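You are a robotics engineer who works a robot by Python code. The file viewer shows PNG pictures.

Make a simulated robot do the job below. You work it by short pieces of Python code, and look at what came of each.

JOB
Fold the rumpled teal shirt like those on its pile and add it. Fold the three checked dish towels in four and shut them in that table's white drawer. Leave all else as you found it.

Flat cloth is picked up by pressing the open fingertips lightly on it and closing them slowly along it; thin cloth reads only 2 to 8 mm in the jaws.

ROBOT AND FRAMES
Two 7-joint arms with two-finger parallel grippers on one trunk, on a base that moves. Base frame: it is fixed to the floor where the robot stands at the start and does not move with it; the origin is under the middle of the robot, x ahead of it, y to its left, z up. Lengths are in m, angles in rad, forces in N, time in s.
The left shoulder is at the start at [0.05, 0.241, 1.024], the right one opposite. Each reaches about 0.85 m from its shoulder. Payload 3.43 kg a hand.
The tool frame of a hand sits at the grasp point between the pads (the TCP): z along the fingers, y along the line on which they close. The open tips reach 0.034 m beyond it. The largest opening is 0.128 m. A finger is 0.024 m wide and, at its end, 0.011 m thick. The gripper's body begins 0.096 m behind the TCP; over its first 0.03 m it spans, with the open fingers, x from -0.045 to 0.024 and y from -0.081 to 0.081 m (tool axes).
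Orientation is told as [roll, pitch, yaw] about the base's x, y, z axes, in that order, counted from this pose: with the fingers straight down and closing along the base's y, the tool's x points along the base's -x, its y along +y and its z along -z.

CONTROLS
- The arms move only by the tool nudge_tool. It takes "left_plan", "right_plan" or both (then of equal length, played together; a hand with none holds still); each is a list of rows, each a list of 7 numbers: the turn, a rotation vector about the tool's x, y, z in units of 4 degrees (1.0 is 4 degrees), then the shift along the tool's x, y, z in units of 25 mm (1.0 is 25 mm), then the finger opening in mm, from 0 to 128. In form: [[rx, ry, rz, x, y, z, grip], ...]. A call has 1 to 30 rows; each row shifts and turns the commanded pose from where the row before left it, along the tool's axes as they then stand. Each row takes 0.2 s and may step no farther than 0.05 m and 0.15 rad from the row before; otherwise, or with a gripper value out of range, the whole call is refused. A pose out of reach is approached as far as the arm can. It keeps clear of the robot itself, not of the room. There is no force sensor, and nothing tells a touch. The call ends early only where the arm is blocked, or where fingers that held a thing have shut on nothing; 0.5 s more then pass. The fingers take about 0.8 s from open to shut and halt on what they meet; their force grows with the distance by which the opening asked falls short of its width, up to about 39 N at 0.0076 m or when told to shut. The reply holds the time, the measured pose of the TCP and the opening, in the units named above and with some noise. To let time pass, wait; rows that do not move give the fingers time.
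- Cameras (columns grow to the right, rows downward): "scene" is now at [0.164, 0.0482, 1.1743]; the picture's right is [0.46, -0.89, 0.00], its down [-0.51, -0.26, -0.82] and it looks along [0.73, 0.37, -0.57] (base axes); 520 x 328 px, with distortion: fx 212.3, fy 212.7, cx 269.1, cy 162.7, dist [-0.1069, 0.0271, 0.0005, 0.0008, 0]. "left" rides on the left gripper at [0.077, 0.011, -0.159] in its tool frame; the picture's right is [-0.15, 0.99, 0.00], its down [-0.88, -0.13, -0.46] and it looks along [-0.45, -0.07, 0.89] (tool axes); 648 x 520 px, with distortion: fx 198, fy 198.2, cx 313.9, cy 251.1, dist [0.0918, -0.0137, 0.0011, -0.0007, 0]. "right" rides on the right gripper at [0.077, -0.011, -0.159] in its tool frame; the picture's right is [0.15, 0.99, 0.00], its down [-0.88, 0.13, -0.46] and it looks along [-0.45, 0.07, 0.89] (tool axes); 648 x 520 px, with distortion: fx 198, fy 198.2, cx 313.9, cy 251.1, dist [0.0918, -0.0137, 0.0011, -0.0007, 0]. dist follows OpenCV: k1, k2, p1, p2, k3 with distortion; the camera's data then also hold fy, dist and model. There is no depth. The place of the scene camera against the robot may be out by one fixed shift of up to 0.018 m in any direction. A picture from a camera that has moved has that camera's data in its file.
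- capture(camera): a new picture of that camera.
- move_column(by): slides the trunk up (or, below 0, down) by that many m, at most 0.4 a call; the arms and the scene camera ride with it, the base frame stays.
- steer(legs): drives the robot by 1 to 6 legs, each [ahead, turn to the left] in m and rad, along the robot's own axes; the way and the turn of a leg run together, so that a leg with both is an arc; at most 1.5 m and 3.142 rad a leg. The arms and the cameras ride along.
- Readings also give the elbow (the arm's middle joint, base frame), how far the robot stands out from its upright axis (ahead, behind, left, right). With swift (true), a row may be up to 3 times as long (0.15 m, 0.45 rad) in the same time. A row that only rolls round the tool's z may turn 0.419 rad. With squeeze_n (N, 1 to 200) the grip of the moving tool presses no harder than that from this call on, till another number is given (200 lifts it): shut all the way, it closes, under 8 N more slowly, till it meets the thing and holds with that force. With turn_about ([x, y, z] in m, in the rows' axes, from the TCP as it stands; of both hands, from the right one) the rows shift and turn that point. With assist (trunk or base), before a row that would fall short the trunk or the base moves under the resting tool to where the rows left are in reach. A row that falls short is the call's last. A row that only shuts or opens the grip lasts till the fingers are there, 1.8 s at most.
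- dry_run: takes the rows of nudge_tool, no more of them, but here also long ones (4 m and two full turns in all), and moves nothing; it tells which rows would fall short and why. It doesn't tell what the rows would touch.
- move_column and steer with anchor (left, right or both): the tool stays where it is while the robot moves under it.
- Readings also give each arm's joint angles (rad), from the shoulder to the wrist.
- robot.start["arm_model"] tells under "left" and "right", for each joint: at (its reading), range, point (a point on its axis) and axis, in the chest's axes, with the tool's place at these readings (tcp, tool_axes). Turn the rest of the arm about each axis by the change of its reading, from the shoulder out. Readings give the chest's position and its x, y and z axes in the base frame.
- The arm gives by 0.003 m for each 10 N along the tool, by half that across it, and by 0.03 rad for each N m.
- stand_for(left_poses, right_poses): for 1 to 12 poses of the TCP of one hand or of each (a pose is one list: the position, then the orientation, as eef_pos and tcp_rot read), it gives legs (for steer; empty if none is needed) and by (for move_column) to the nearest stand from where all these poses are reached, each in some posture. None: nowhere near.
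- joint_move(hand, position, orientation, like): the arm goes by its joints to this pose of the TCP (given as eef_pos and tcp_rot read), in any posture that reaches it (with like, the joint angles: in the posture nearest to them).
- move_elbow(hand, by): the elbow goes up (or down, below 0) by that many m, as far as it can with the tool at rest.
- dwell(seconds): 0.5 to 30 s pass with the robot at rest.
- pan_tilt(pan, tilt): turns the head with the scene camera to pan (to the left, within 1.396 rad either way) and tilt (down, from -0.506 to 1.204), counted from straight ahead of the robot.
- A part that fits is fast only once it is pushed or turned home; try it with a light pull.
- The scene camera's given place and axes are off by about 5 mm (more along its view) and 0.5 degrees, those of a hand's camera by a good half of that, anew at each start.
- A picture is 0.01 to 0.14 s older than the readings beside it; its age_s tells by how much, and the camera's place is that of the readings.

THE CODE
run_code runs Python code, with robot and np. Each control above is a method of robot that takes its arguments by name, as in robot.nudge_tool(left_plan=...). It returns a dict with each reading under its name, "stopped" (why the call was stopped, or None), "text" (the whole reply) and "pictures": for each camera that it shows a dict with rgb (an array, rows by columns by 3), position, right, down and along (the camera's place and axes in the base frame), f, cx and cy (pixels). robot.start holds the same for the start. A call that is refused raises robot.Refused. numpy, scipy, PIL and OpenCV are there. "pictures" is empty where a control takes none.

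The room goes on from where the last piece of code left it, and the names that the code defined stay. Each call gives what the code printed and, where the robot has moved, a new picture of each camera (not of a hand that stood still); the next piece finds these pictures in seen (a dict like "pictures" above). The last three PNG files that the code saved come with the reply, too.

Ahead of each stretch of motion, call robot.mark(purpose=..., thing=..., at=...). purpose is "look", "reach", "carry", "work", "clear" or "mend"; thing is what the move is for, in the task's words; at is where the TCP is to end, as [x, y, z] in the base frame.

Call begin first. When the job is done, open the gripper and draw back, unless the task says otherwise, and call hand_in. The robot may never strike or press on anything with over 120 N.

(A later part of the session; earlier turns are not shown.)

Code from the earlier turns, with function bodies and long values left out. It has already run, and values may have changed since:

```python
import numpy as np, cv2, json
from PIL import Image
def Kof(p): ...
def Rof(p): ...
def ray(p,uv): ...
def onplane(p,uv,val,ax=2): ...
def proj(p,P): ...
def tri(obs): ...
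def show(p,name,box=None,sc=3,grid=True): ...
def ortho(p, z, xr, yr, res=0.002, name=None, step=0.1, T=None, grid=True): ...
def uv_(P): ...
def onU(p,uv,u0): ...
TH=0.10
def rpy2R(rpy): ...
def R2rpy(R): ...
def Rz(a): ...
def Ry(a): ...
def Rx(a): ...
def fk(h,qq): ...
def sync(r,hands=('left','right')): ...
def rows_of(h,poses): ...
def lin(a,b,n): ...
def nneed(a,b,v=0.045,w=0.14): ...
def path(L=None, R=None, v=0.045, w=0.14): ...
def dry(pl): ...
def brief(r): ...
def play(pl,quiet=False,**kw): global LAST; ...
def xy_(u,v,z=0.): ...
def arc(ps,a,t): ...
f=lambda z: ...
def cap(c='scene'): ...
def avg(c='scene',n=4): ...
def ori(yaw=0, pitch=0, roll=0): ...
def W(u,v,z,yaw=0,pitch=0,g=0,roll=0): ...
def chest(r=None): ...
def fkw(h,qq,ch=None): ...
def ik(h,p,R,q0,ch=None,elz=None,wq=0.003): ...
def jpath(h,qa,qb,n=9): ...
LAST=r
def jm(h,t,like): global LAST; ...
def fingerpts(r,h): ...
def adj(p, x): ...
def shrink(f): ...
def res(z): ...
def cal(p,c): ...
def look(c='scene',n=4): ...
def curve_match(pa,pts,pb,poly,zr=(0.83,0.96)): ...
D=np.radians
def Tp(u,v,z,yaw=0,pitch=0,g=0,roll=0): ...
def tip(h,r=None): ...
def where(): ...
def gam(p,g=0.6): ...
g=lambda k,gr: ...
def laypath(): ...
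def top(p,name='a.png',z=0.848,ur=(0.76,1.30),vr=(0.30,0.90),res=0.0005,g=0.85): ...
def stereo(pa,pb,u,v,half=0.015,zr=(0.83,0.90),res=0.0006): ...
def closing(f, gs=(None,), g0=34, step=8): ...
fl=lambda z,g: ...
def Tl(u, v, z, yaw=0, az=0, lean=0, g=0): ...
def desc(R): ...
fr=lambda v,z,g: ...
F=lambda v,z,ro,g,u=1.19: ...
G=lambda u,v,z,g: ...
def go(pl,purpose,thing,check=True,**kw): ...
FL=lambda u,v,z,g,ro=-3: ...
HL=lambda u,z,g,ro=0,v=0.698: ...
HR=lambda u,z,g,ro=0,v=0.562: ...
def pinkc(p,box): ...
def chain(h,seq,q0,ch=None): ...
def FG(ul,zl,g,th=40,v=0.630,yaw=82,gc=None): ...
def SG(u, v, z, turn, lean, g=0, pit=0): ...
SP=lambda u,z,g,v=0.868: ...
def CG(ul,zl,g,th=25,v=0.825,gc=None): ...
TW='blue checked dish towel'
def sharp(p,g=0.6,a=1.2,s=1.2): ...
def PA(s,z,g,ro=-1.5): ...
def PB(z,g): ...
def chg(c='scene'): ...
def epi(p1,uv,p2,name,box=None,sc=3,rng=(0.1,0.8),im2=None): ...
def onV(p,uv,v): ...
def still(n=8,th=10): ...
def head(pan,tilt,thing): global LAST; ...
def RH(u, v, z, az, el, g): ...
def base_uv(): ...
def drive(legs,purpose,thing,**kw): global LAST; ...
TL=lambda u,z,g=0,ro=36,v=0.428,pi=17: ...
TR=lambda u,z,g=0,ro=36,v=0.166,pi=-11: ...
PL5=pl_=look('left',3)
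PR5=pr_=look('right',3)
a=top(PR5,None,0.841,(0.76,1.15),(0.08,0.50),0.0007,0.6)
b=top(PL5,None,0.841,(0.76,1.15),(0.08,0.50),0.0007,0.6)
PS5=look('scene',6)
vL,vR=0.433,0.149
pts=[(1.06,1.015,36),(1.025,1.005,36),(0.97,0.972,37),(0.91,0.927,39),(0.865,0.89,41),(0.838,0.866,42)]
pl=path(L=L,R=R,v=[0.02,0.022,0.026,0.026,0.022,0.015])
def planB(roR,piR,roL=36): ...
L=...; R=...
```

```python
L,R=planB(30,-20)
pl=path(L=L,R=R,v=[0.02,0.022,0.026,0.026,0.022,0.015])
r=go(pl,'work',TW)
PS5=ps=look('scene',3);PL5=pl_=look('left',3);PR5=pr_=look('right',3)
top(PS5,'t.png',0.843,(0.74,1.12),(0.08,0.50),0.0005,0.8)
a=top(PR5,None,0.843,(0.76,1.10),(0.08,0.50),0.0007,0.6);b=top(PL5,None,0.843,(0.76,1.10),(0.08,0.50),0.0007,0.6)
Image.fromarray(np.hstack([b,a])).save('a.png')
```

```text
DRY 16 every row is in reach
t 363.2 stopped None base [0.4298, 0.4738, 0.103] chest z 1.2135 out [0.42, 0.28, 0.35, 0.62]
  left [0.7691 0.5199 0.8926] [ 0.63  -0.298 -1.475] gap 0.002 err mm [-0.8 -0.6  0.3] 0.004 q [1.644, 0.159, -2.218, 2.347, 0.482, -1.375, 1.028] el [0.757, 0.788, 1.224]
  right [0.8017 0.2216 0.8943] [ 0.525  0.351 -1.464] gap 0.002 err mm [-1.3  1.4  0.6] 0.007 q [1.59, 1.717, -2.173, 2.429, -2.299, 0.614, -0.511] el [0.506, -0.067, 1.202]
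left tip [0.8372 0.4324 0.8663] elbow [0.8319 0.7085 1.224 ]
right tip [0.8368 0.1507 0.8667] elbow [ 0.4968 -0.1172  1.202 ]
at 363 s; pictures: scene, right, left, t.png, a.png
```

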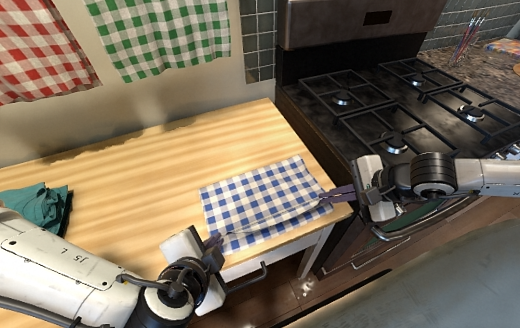

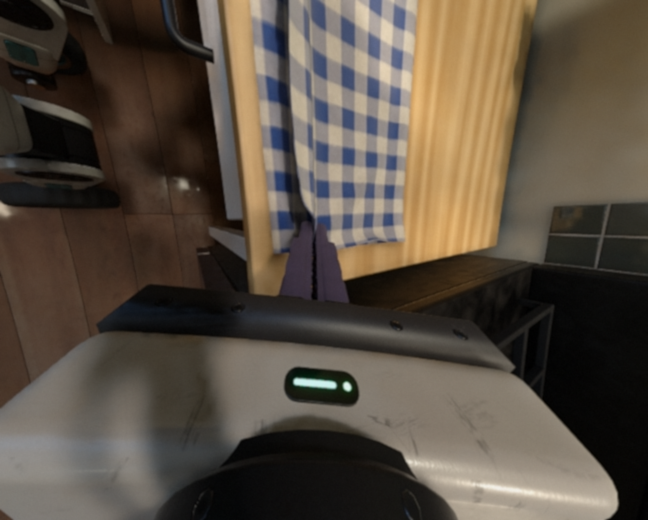

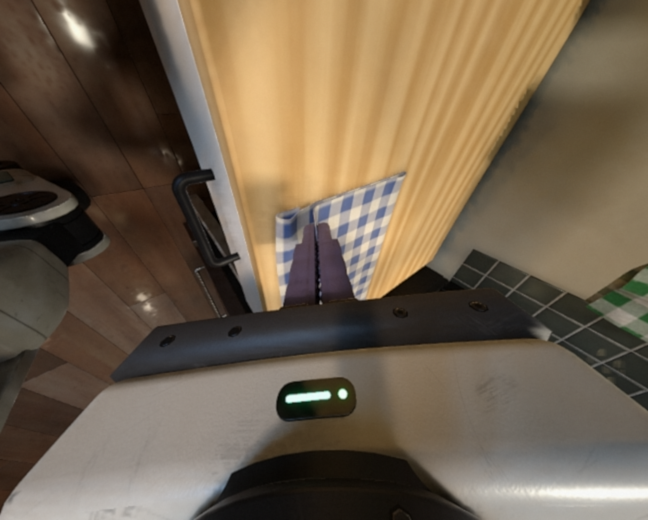

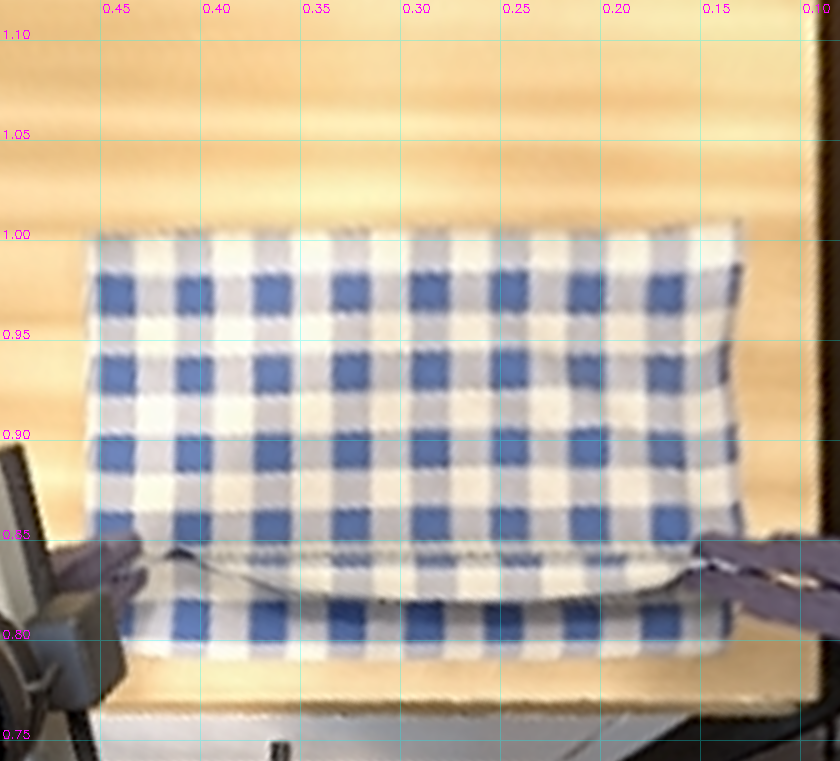

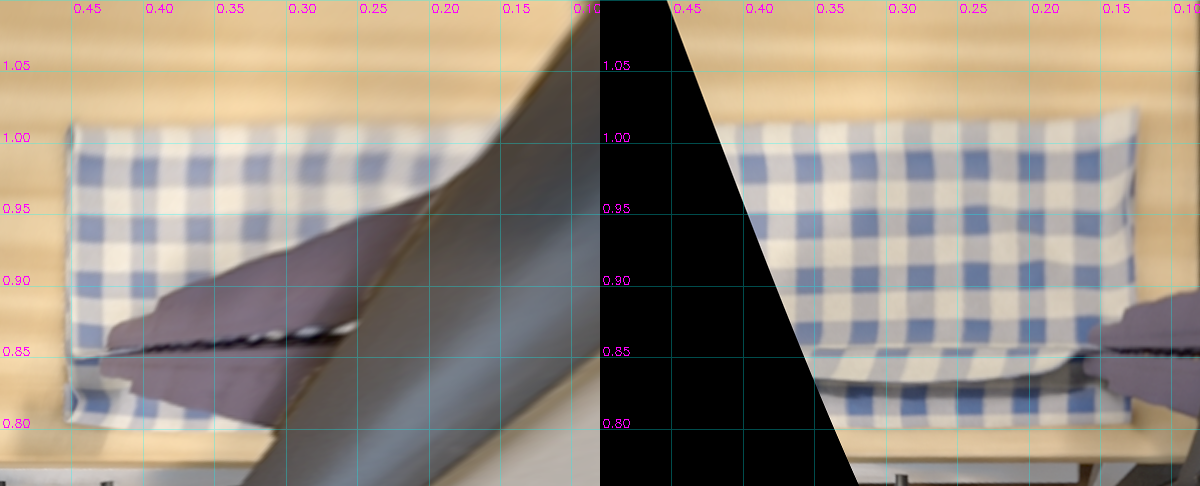

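```python
pts=[(0.826,0.856,0),(0.823,0.863,24),(0.823,0.863,24),(0.800,0.870,28),(0.80,0.91,34)]
L=[TL(u,z,g,36-(k==4)*8,vL) for k,(u,z,g) in enumerate(pts)];R=[TR(u,z,g,30-(k>=3)*4-(k==4)*8,vR,-20) for k,(u,z,g) in enumerate(pts)]
pl=path(L=L,R=R,v=[0.015,0.02,0.02,0.014,0.03])
r=go(pl,'clear',TW)
PS5=ps=look('scene',3);PL5=pl_=look('left',3);PR5=pr_=look('right',3)
top(PS5,'t.png',0.843,(0.74,1.12),(0.08,0.50),0.0005,0.8)
a=top(PR5,None,0.843,(0.76,1.10),(0.08,0.50),0.0007,0.6);b=top(PL5,None,0.843,(0.76,1.10),(0.08,0.50),0.0007,0.6)
Image.fromarray(np.hstack([b,a])).save('a.png')
```

```text
DRY 8 left hand would fall short: row 6 (row 6: the arm would meet the robot's body; short by 0.006 m and 0.0 rad; another posture of the arm reaches the last pose; with assist the robot looks for a place from which the rows are in reach)
Traceback (most recent call last):
  File "code136", line 4, in <module>
    r=go(pl,'clear',TW)
  File "code62", line 5, in go
    if 'every row' not in d['text']: raise RuntimeError('dry run failed; nothing moved')
                                     ^^^^^^^^^^^^^^^^^^^^^^^^^^^^^^^^^^^^^^^^^^^^^^^^^^^
RuntimeError: dry run failed; nothing moved
at 363 s; pictures: scene
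```

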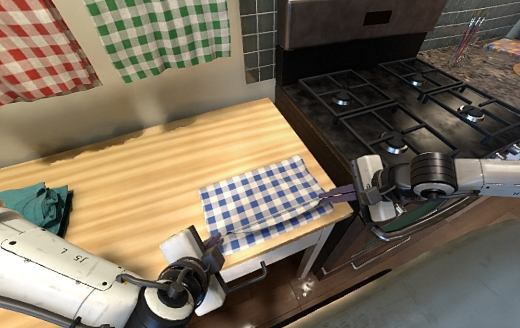

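```python
pts=[(0.826,0.856,0,33,30),(0.823,0.862,24,31,30),(0.823,0.862,24,31,30),(0.800,0.868,28,24,26),(0.80,0.905,34,14,18)]
L=[TL(u,z,g,a,vL,20) for u,z,g,a,b in pts];R=[TR(u,z,g,b,vR,-20) for u,z,g,a,b in pts]
pl=path(L=L,R=R,v=[0.015,0.02,0.02,0.014,0.03])
r=go(pl,'clear',TW)
def views(ur,vr,z=0.843,res=0.0007,rs=0.0005):
    global PS5,PL5,PR5
    PS5=look('scene',3);PL5=look('left',3);PR5=look('right',3)
    top(PS5,'t.png',z,ur,vr,rs,0.8)
    a=top(PR5,None,z,ur,vr,res,0.6);b=top(PL5,None,z,ur,vr,res,0.6)
    Image.fromarray(np.hstack([b,a])).save('a.png')
views((0.76,1.10),(0.08,0.50))
```

```text
DRY 8 every row is in reach
t 365.3 stopped None base [0.4298, 0.4737, 0.103] chest z 1.2156 out [0.39, 0.28, 0.41, 0.61]
  left [0.7429 0.5207 0.9366] [ 0.241 -0.353 -1.466] gap 0.0339 err mm [-0.6 -0.4  0.6] 0.006 q [1.906, 0.377, -2.131, 2.367, 1.021, -0.857, 0.672] el [0.723, 0.85, 1.302]
  right [0.7707 0.2165 0.936 ] [ 0.318  0.349 -1.47 ] gap 0.0339 err mm [-1.1  0.4  0.6] 0.004 q [1.587, 1.778, -1.897, 2.463, -1.765, 0.915, -0.826] el [0.489, -0.067, 1.209]
left tip [0.7993 0.4326 0.9056] elbow [0.8042 0.7736 1.302 ]
right tip [0.7991 0.1495 0.9057] elbow [ 0.4799 -0.1155  1.209 ]
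at 365 s; pictures: scene, right, left, t.png, a.png
```

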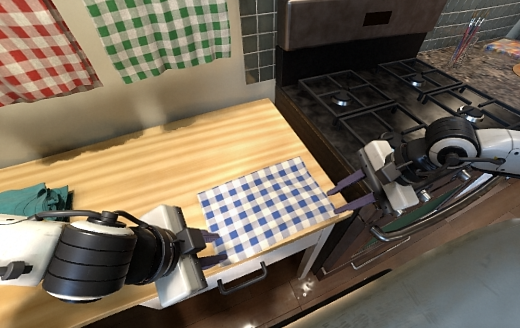

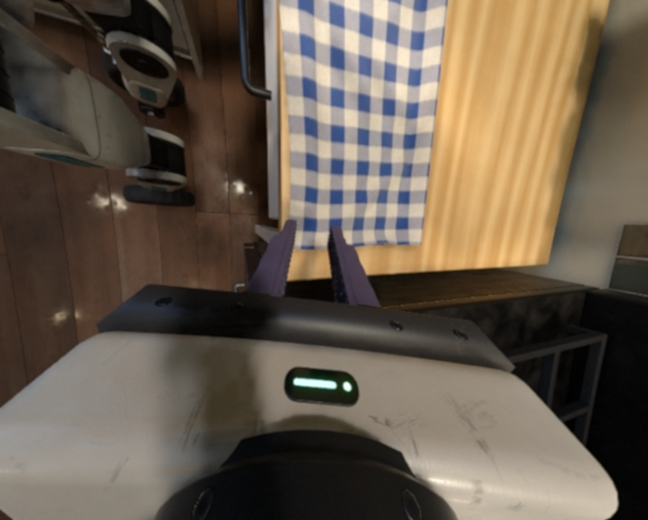

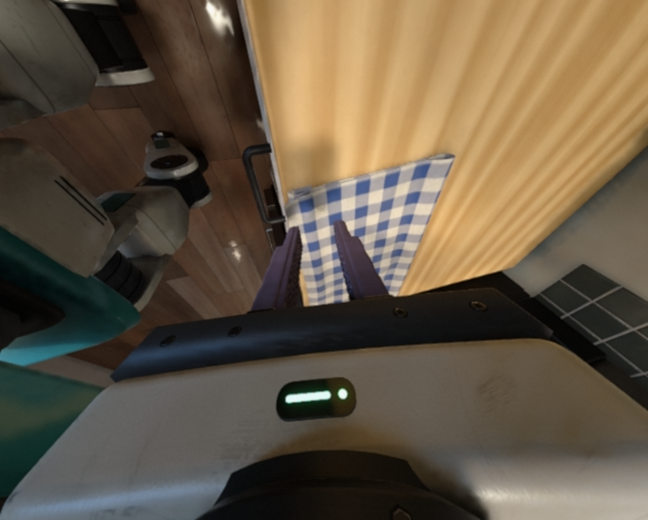

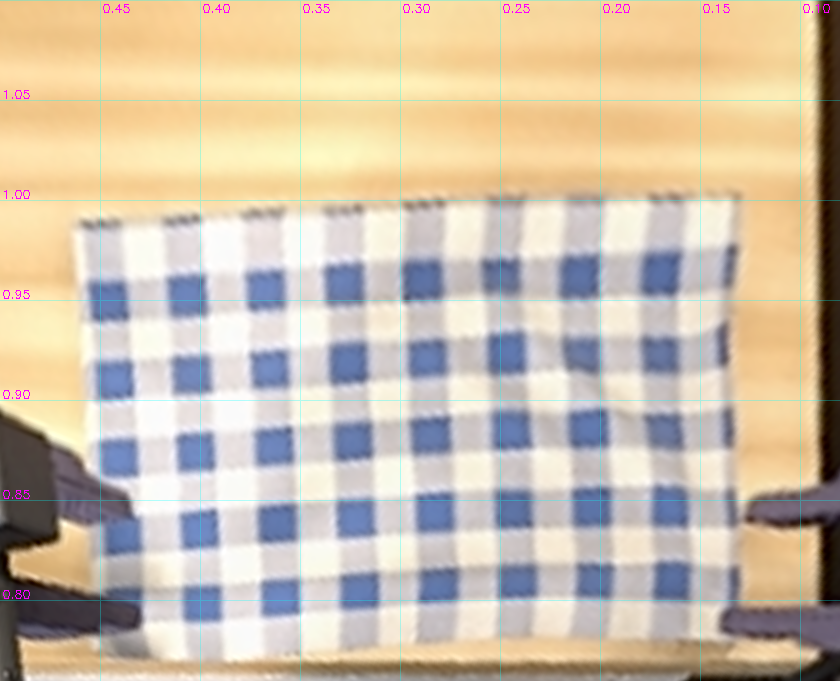

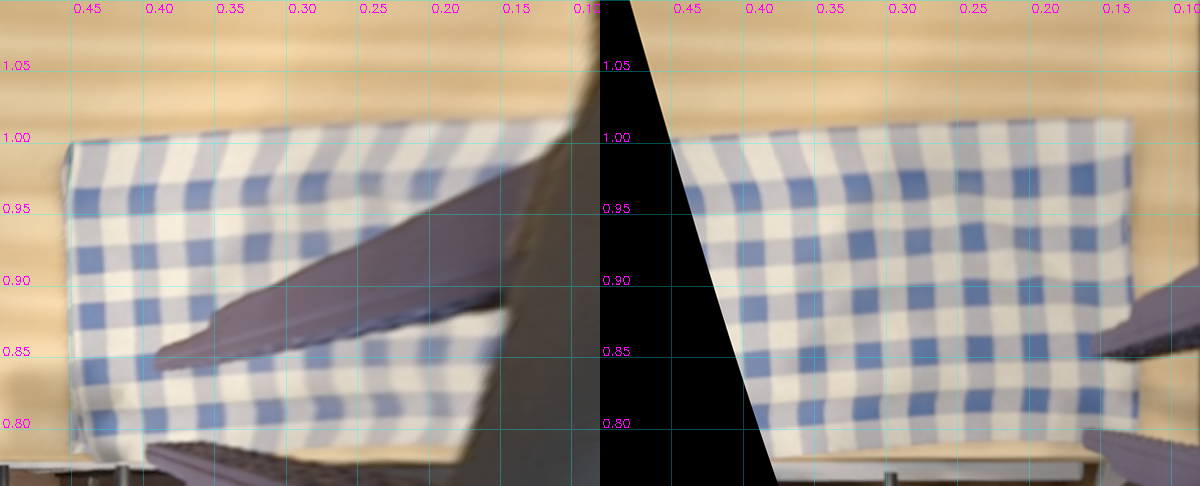

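```python
def CN(u,v,z,g,lean=3.5,az=-90,yaw=0,pit=0):
    t=Tl(u,v,z,yaw,az,lean,g)
    R=Rz(TH)@Ry(-D(pit))@Rz(-TH)@t[1]
    return (xy_(u,v,z)-0.034*R[:,2],R,g)
L=[CN(0.805,0.44,0.925,40,12,yaw=-60,pit=8),CN(0.805,0.445,0.915,44,7,yaw=-28,pit=3),CN(0.801,0.441,0.878,46,3.5,yaw=2)]
R=[CN(0.88,0.22,0.94,38,12,az=90,yaw=-118,pit=12),CN(0.965,0.36,0.93,44,5,az=90,yaw=-152,pit=5),CN(0.979,0.444,0.878,46,3.5,yaw=-178)]
chain('left',[('l',x) for x in L],LAST['left_joint angles']);chain('right',[('r',x) for x in R],LAST['right_joint angles'])
r=go(path(L=L,R=R,v=0.04,w=0.145),'reach',TW)
views((0.75,1.05),(0.36,0.52),0.843,0.0004,0.0004)
```

```text
l      [-60.8 -56.8  14.4] [ 1.93  0.36 -2.01  2.23  1.45 -0.96  0.82] 0.0 wrist [0.768 0.496 1.186] elbow [0.804 0.767 1.312] d 0.304
l      [-28.2 -66.9   7.6] [ 1.91  0.31 -2.    2.12  1.61 -1.02  1.26] 0.0 wrist [0.791 0.478 1.183] elbow [0.81  0.751 1.307] d 0.334
l      [  2.  -90.    3.5] [ 1.84  0.21 -2.05  2.02  1.63 -1.02  1.76] 0.0 wrist [0.801 0.458 1.148] elbow [0.822 0.723 1.287] d 0.359
r      [-116.7   45.6   16.9] [ 1.71  1.18 -1.79  2.24 -1.67  1.18 -0.03] 0.0001 wrist [0.825 0.164 1.198] elbow [ 0.662 -0.087  1.23 ] d 0.303
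r      [-151.8   45.1    7.1] [ 1.67  0.47 -1.76  1.66 -1.54  1.31  0.69] 0.0001 wrist [0.942 0.336 1.198] elbow [0.809 0.07  1.241] d 0.442
r      [-178.   -90.     3.5] [ 1.57  0.03 -1.8   1.16 -1.51  1.41  1.1 ] 0.0001 wrist [0.979 0.46  1.148] elbow [0.835 0.204 1.21 ] d 0.532
DRY 13 every row is in reach
t 369.0 stopped None base [0.4298, 0.4738, 0.103] chest z 1.2149 out [0.61, 0.28, 0.35, 0.3]
  left [0.7523 0.5202 0.9123] [-0.061  0.002  0.138] gap 0.0449 err mm [-0.5 -0.6  0.4] 0.003 q [1.848, 0.206, -2.059, 2.019, 1.635, -1.012, 1.768] el [0.745, 0.799, 1.29]
  right [0.9294 0.5422 0.9129] [ 0.063 -0.002 -3.009] gap 0.0449 err mm [-0.2  0.6  1. ] 0.003 q [1.555, 0.026, -1.778, 1.157, -1.529, 1.431, 1.1] el [0.81, 0.286, 1.206]
left tip [0.8005 0.4404 0.8784] elbow [0.821  0.7206 1.29  ]
right tip [0.9789 0.4446 0.879 ] elbow [0.8345 0.2037 1.206 ]
at 369 s; pictures: scene, right, left, t.png, a.png
```

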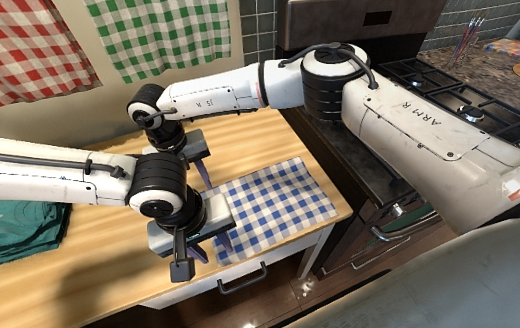

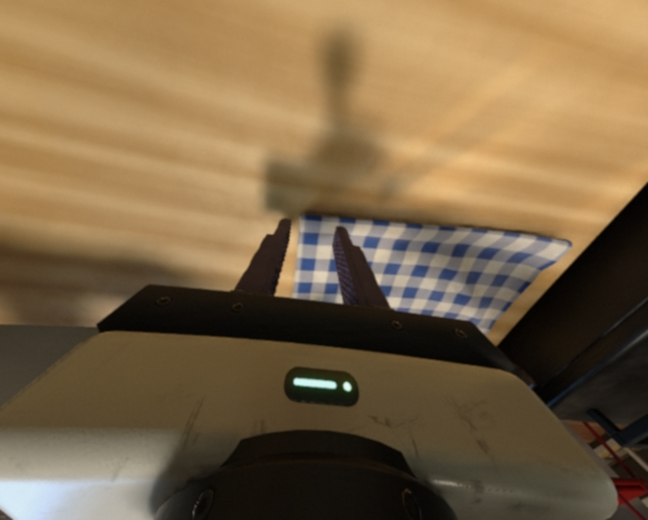

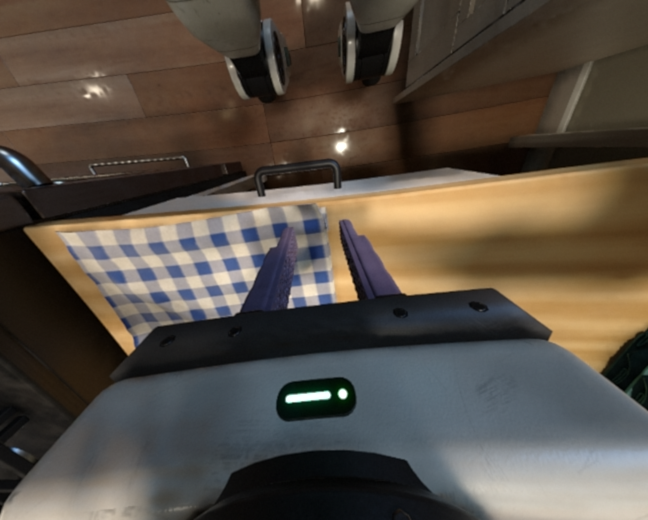

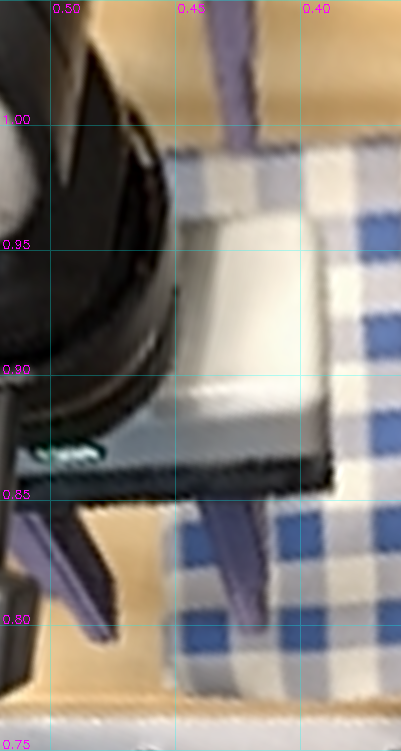

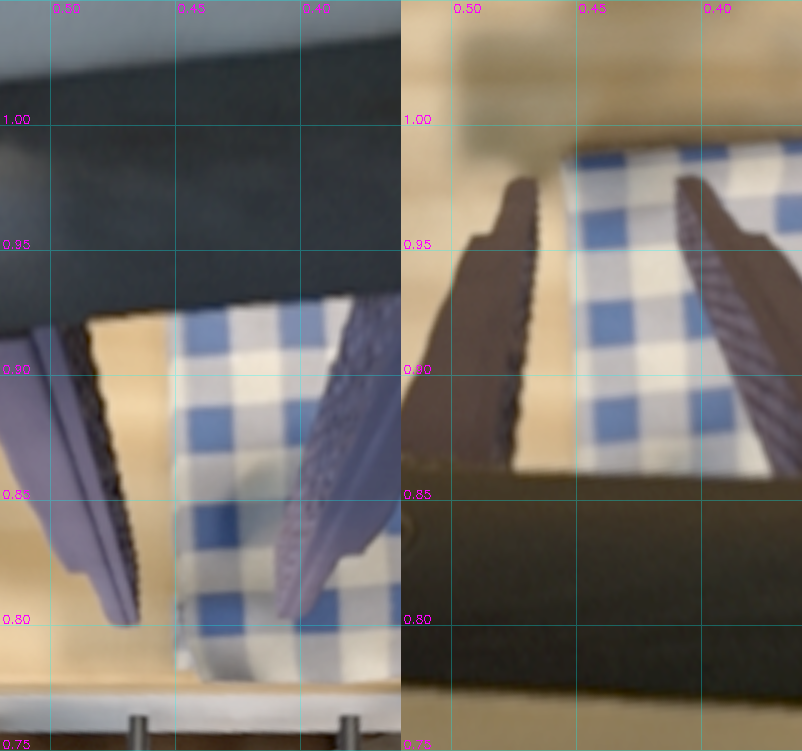

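```python
def edgepinch(u,vc,sgn,yaw,z=0.8402,g0=46,shift=0.013):
    # sgn=+1: cloth lies toward -v (outer finger on +v side)
    az=-90*sgn
    out=[CN(u,vc,z+0.012,g0,3.6,az,yaw),CN(u,vc,z,g0,3.6,az,yaw)]
    gs=[39,32,25,19,13,0]
    for k,g in enumerate(gs):
        t=min(8.,np.degrees(np.arcsin(0.0033/(g/1000+0.011))))
        out.append(CN(u,vc-sgn*shift*(g0-g)/g0,z,g,t,az,yaw))
    return out+[out[-1]]
L=edgepinch(0.801,0.438,1,2);R=edgepinch(0.972,0.444,1,-178)
r=go(path(L=L,R=R,v=0.03),'reach',TW)
PL5=look('left',3);PR5=look('right',3)
show(sharp(PL5,0.7,0.8),'a.png',(240,170,390,310),6);show(sharp(PR5,0.7,0.8),'b.png',(240,170,390,310),6)
```

```text
DRY 9 every row is in reach
t 371.5 stopped None base [0.4298, 0.4737, 0.103] chest z 1.2142 out [0.6, 0.28, 0.35, 0.3]
  left [0.7545 0.5083 0.8757] [-0.136  0.     0.14 ] gap 0.0122 err mm [0.4 0.7 1.8] 0.008 q [1.766, 0.197, -2.117, 1.993, 1.508, -0.899, 1.808] el [0.751, 0.798, 1.264]
  right [0.9217 0.531  0.877 ] [ 0.141 -0.009 -3.009] gap 0.0023 err mm [-1.9  0.4  3.1] 0.005 q [1.506, -0.009, -1.84, 1.129, -1.569, 1.431, 1.119] el [0.808, 0.297, 1.189]
left tip [0.8017 0.4258 0.842 ] elbow [0.8269 0.719  1.264 ]
right tip [0.97   0.4315 0.8433] elbow [0.8336 0.2149 1.189 ]
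at 375 s; pictures: scene, right, left, a.png, b.png
```

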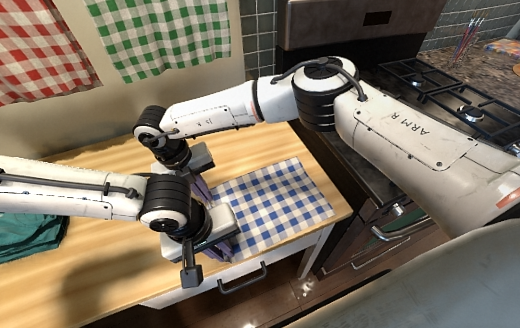

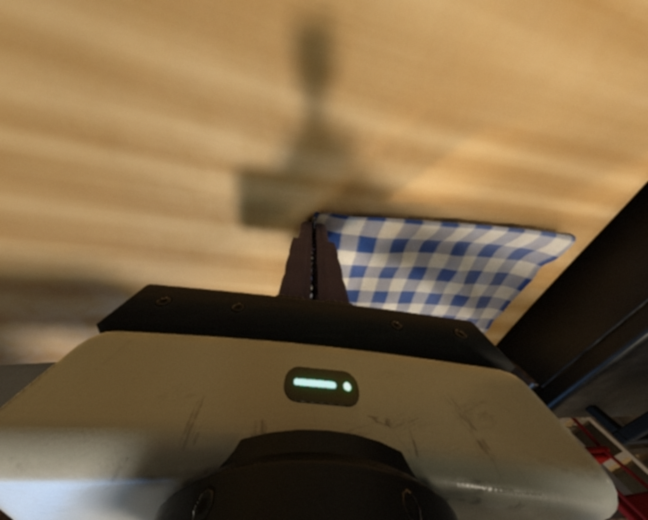

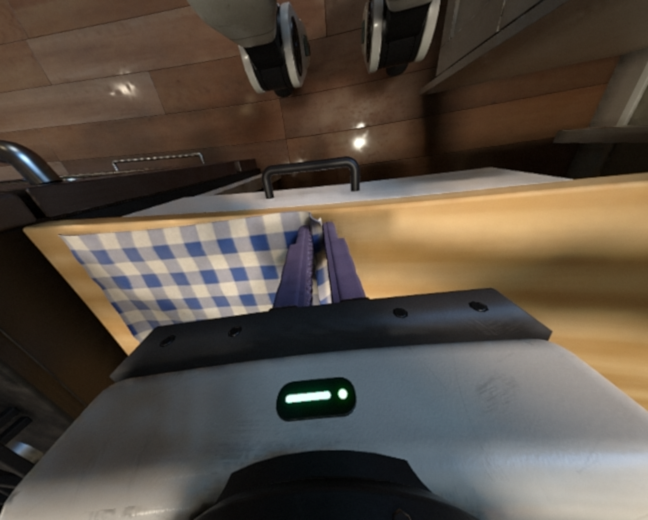

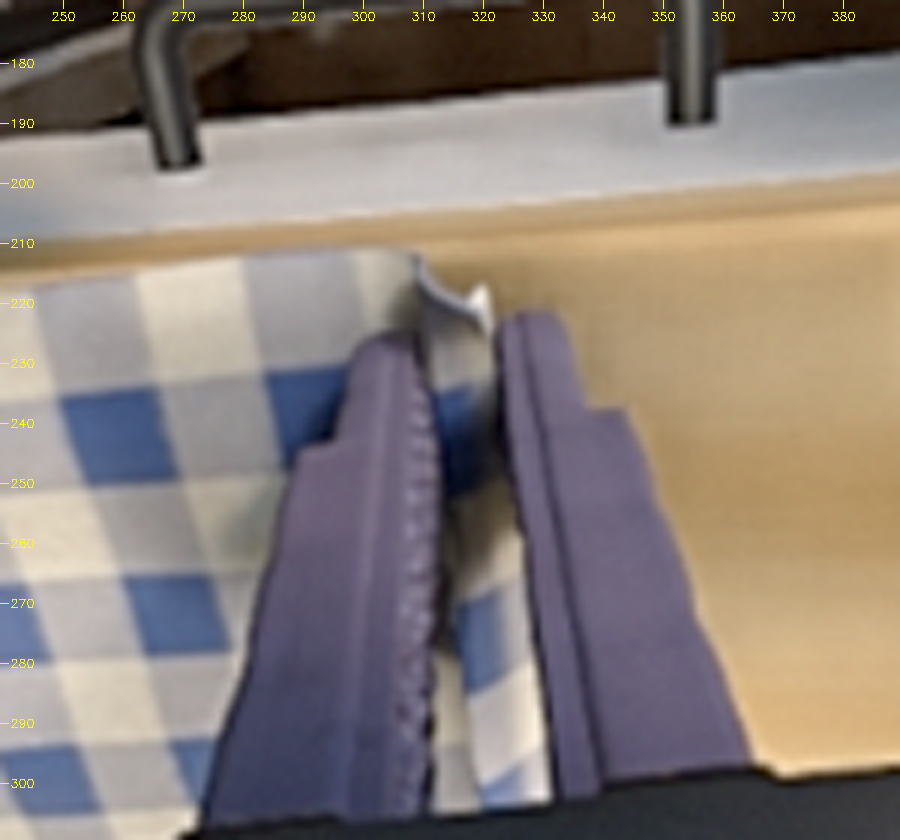

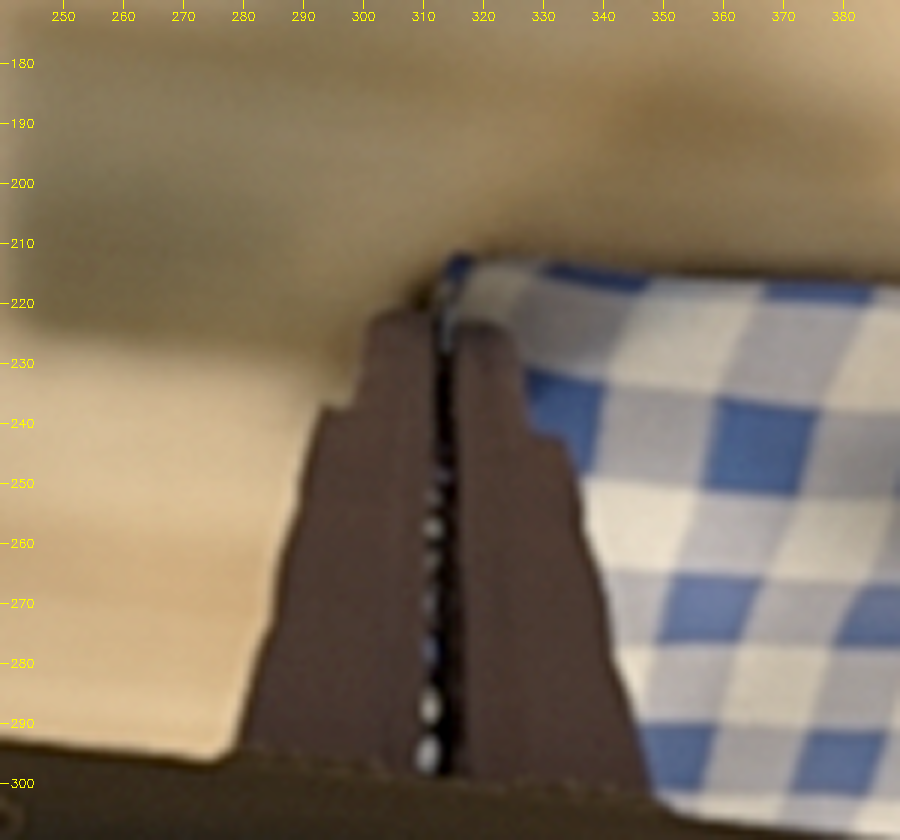

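```python
c=robot.capture(camera='left');print({k:c[k] for k in ('left_finger_gap','right_finger_gap','time') if k in c});print(c['text'][:600])
```

```text
{}
taken
at 376 s; pictures: none, as the robot has not moved
```

```python
L=[CN(0.801,0.425,0.847,0,8,-90,2)]*3;R=[CN(0.972,0.431,0.847,0,8,-90,-178)]*3
r=go(path(L=L,R=R,v=0.03),'work',TW)
PL5=look('left',3);PR5=look('right',3)
show(sharp(PL5,0.7,0.8),'a.png',(240,170,390,310),6)
```

```text
DRY 3 every row is in reach
t 377.0 stopped None base [0.4298, 0.4737, 0.103] chest z 1.2141 out [0.6, 0.28, 0.35, 0.3]
  left [0.755  0.5063 0.8806] [-0.143  0.     0.14 ] gap 0.0122 err mm [ 0.9 -1.3 -0.1] 0.008 q [1.773, 0.202, -2.107, 2.0, 1.515, -0.902, 1.808] el [0.75, 0.799, 1.266]
  right [0.9229 0.5308 0.8812] [ 0.138 -0.009 -3.007] gap 0.0023 err mm [-0.7  0.2  0.5] 0.004 q [1.515, -0.003, -1.834, 1.136, -1.566, 1.436, 1.119] el [0.808, 0.295, 1.192]
left tip [0.802  0.4236 0.8469] elbow [0.826  0.7201 1.266 ]
right tip [0.9711 0.4313 0.8475] elbow [0.8334 0.2129 1.192 ]
at 377 s; pictures: scene, right, left, a.png
```

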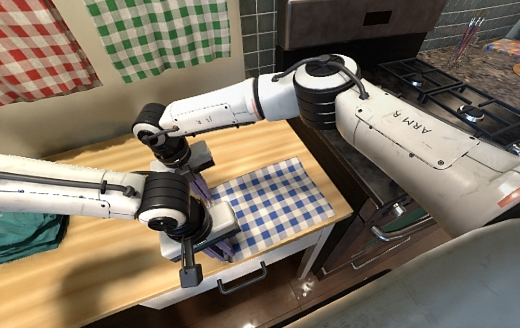

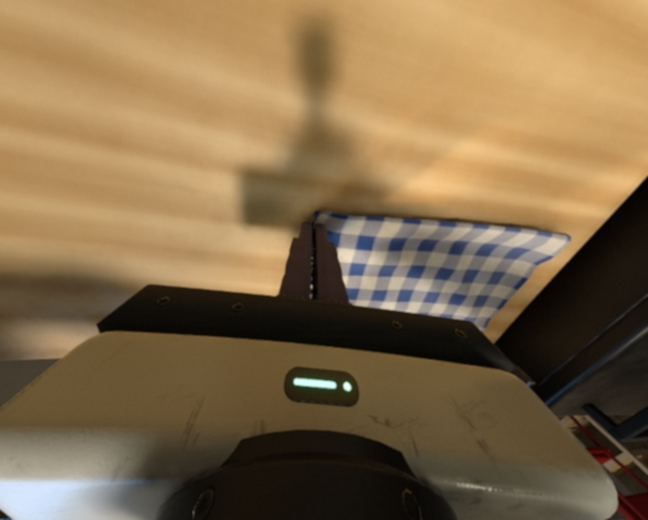

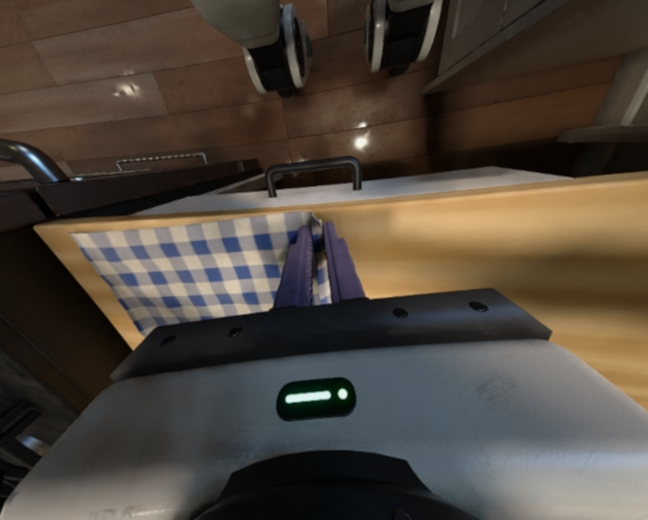

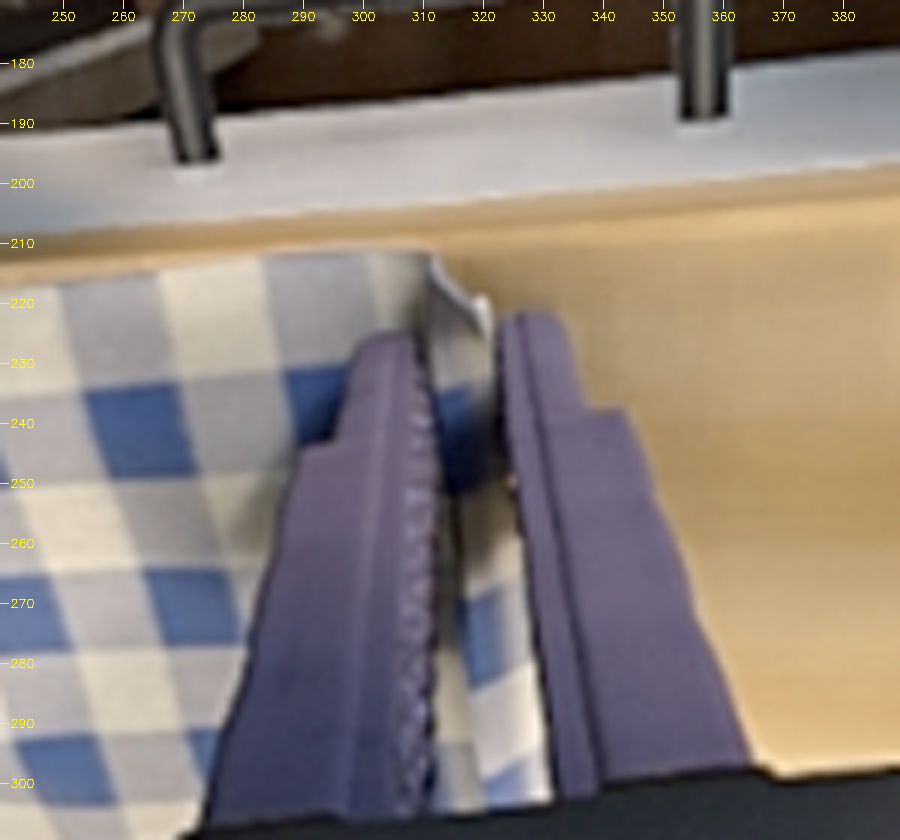

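```python
pts=[(0.415,0.87,7),(0.39,0.905,6),(0.35,0.935,6)]
L=[CN(0.801+0.002*k,v,z,0,t,-90,2) for k,(v,z,t) in enumerate(pts)];R=[CN(0.972+0.002*k,v+0.006,z,0,t,-90,-178) for k,(v,z,t) in enumerate(pts)]
r=go(path(L=L,R=R,v=0.025),'work',TW)
PL5=look('left',3);PR5=look('right',3);PS5=look('scene',3)
show(sharp(PL5,0.7,0.8),'a.png',(200,150,420,320),5);show(sharp(PR5,0.7,0.8),'b.png',(200,150,420,320),5)
show(sharp(PS5,0.8,0.6),'s.png',(180,130,350,280),6)
```

```text
DRY 7 every row is in reach
t 378.9 stopped None base [0.4298, 0.4737, 0.103] chest z 1.2146 out [0.6, 0.28, 0.3, 0.37]
  left [0.7659 0.4318 0.9698] [-0.105 -0.002  0.134] gap 0.0122 err mm [ 0.2 -0.4  1. ] 0.006 q [1.887, 0.016, -1.881, 1.81, 1.803, -1.11, 1.737] el [0.75, 0.739, 1.305]
  right [0.9338 0.4551 0.9695] [ 0.103 -0.009 -3.005] gap 0.0023 err mm [-1.4 -0.1  0.7] 0.006 q [1.674, 0.279, -1.754, 1.408, -1.487, 1.531, 1.08] el [0.81, 0.208, 1.242]
left tip [0.8054 0.3496 0.936 ] elbow [0.82   0.6604 1.305 ]
right tip [0.9744 0.3561 0.9357] elbow [0.8267 0.1261 1.242 ]
at 379 s; pictures: scene, right, left, a.png, b.png, s.png
```

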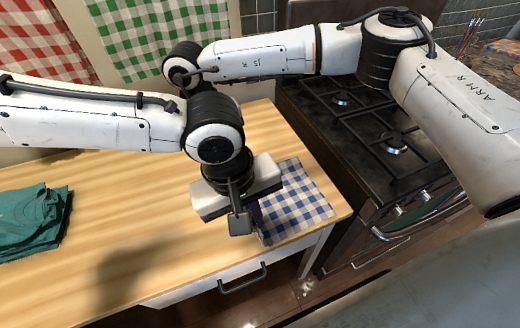

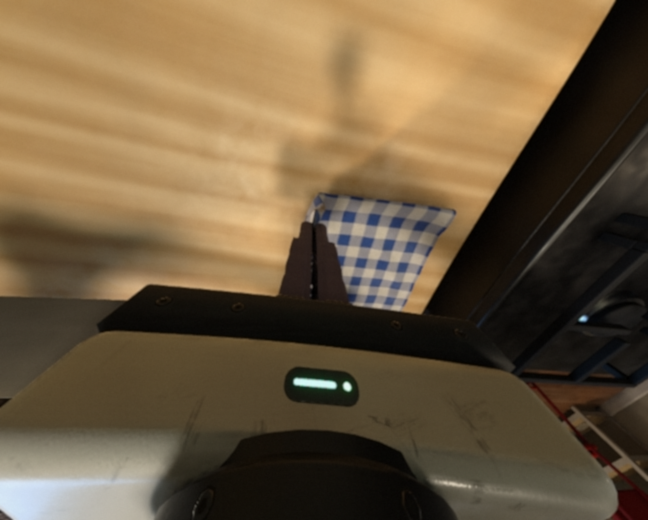

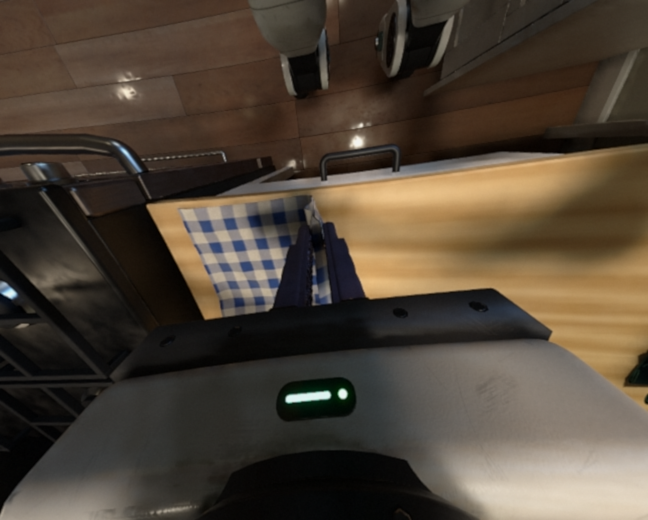

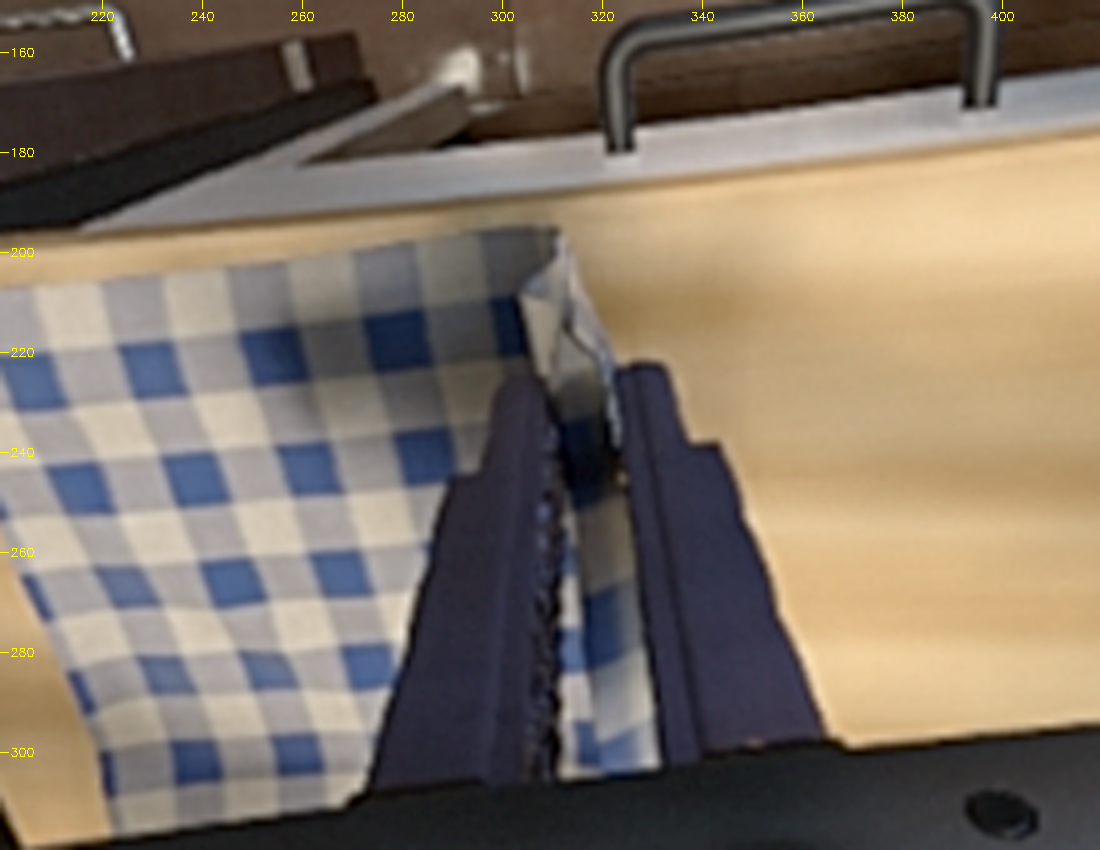

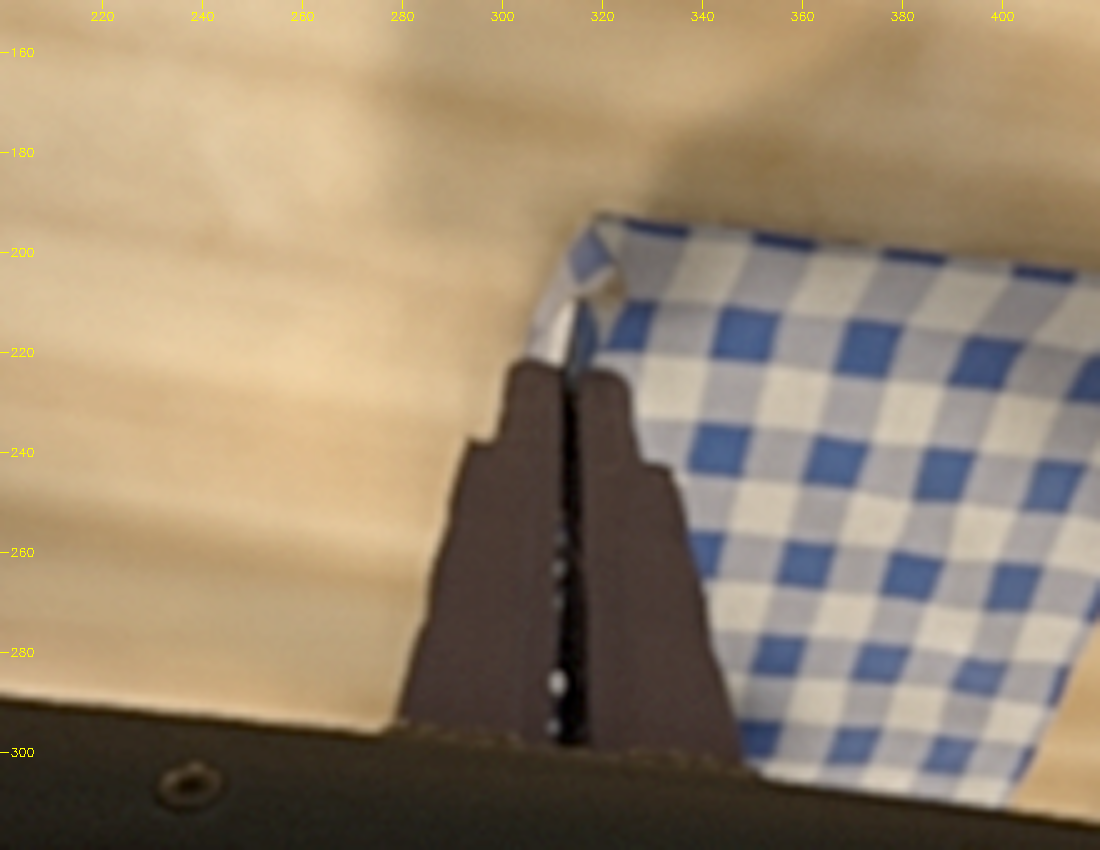

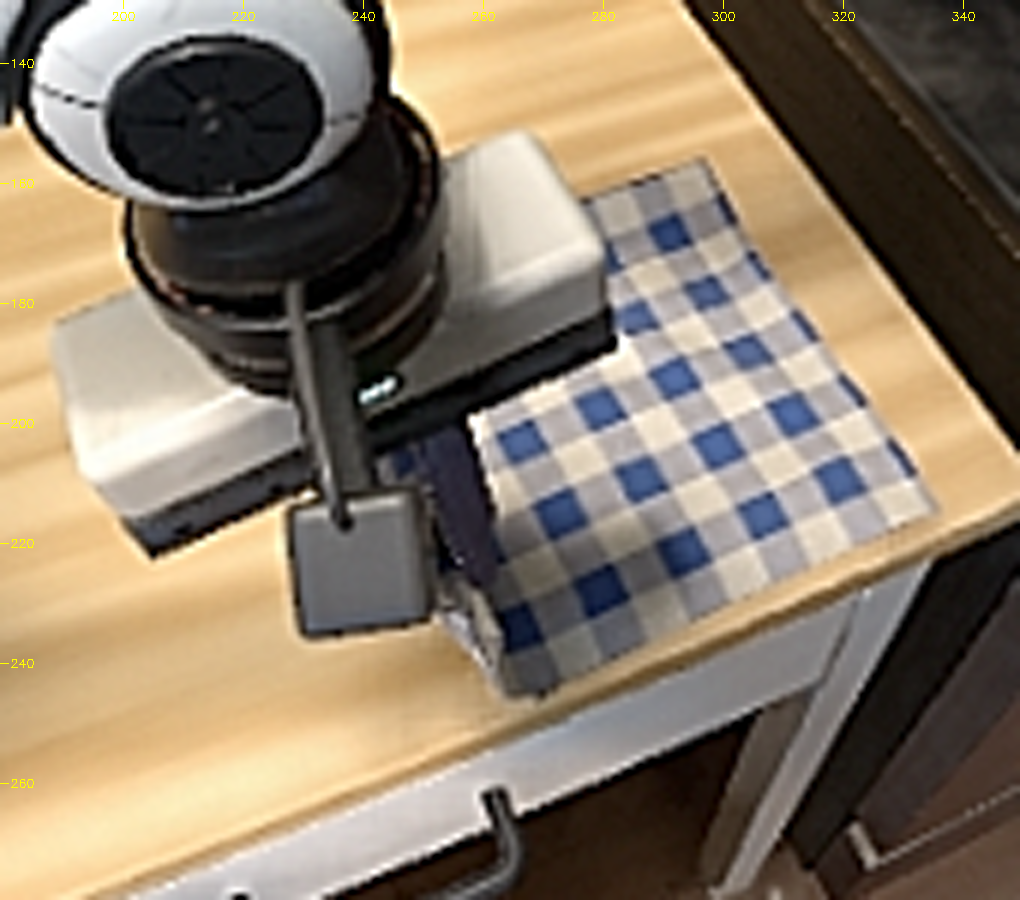

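```python
pts=[(0.29,0.952,7,0.808),(0.23,0.935,9,0.811),(0.188,0.90,10,0.813),(0.166,0.866,10,0.814)]
L=[CN(u,v,z,0,t,-90,2) for v,z,t,u in pts];R=[CN(u+0.173,v+0.002,z,0,3,-90,-178) for v,z,t,u in pts]
chain('left',[('l',L[-1]),('l',CN(0.814,0.125,0.855,26,16,-90,2))],LAST['left_joint angles'])
r=go(path(L=L,R=R,v=0.025),'work',TW)
views((0.75,1.05),(0.08,0.36),0.847,0.0005,0.0004)
show(sharp(PL5,0.7,0.8),'b.png',(250,180,450,320),5)
```

```text
l      [  2. -90.  10.] [ 1.29 -0.38 -1.58  1.19  1.29 -1.34  1.61] 0.0206 wrist [0.812 0.241 1.13 ] elbow [0.793 0.541 1.136] d 0.528
l      [  2. -90.  16.] [ 1.22 -0.38 -1.57  1.17  1.22 -1.2   1.59] 0.0312 wrist [0.81  0.241 1.109] elbow [0.787 0.541 1.118] d 0.53
DRY 11 left hand would fall short: row 7, 8, 9, 10, 11 (row 7: the arm would meet the robot's body; short by 0.017 m and 0.0 rad; no clear posture reaches the last pose from here; it does with the tool turned by [-0.262, -0.035, 0.0] rad about the base axes; with assist the robot looks for a place from which the rows are in reach)
Traceback (most recent call last):
  File "code143", line 4, in <module>
    r=go(path(L=L,R=R,v=0.025),'work',TW)
  File "code62", line 5, in go
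    if 'every row' not in d['text']: raise RuntimeError('dry run failed; nothing moved')
                                     ^^^^^^^^^^^^^^^^^^^^^^^^^^^^^^^^^^^^^^^^^^^^^^^^^^^
RuntimeError: dry run failed; nothing moved
at 379 s; pictures: scene
```

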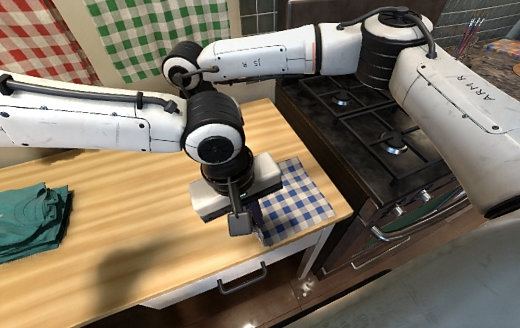

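```python
print(where() if callable(where) else where)
```

```text
left tip [0.8054 0.3496 0.936 ] elbow [0.82   0.6604 1.305 ]
right tip [0.9744 0.3561 0.9357] elbow [0.8267 0.1261 1.242 ]
None
at 379 s; pictures: none, as the robot has not moved
```

```python
PS5=look('scene',3);PL5=look('left',3);PR5=look('right',3)
show(PS5,'s.png',None,2) if True else None
show(PL5,'l.png',None,1.5);show(PR5,'r.png',None,1.5)
print(LAST['text'][:1500])
```

```text
time: 378.9
left_eef_pos: [0.7659, 0.4318, 0.9698]
left_tcp_rot: [-0.105, -0.002, 0.134]
left_finger_gap: 0.0122
left_joint angles: [1.887, 0.016, -1.881, 1.81, 1.803, -1.11, 1.737]
left_elbow: [0.75, 0.739, 1.305]
right_eef_pos: [0.9338, 0.4551, 0.9695]
right_tcp_rot: [0.103, -0.009, -3.005]
right_finger_gap: 0.0023
right_joint angles: [1.674, 0.279, -1.754, 1.408, -1.487, 1.531, 1.08]
right_elbow: [0.81, 0.208, 1.242]
left joints allow a turn about the tool's z of: [4.712, -1.571]
right joints allow a turn about the tool's z of: [1.92, -4.014]
trunk travel left (down, up): [-0.386, 0.016]
robot x, y, heading: [0.4298, 0.4737, 0.103]
stands out: [0.6, 0.28, 0.3, 0.37]
chest position: [0.4282, 0.4781, 1.2146]
chest axes: [[0.9948, 0.1023, 0.0], [-0.1023, 0.9948, 0.0], [0.0, 0.0, 1.0]]
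head pan, tilt: [-0.401, 0.852]
at 379 s; pictures: s.png, l.png, r.png
```

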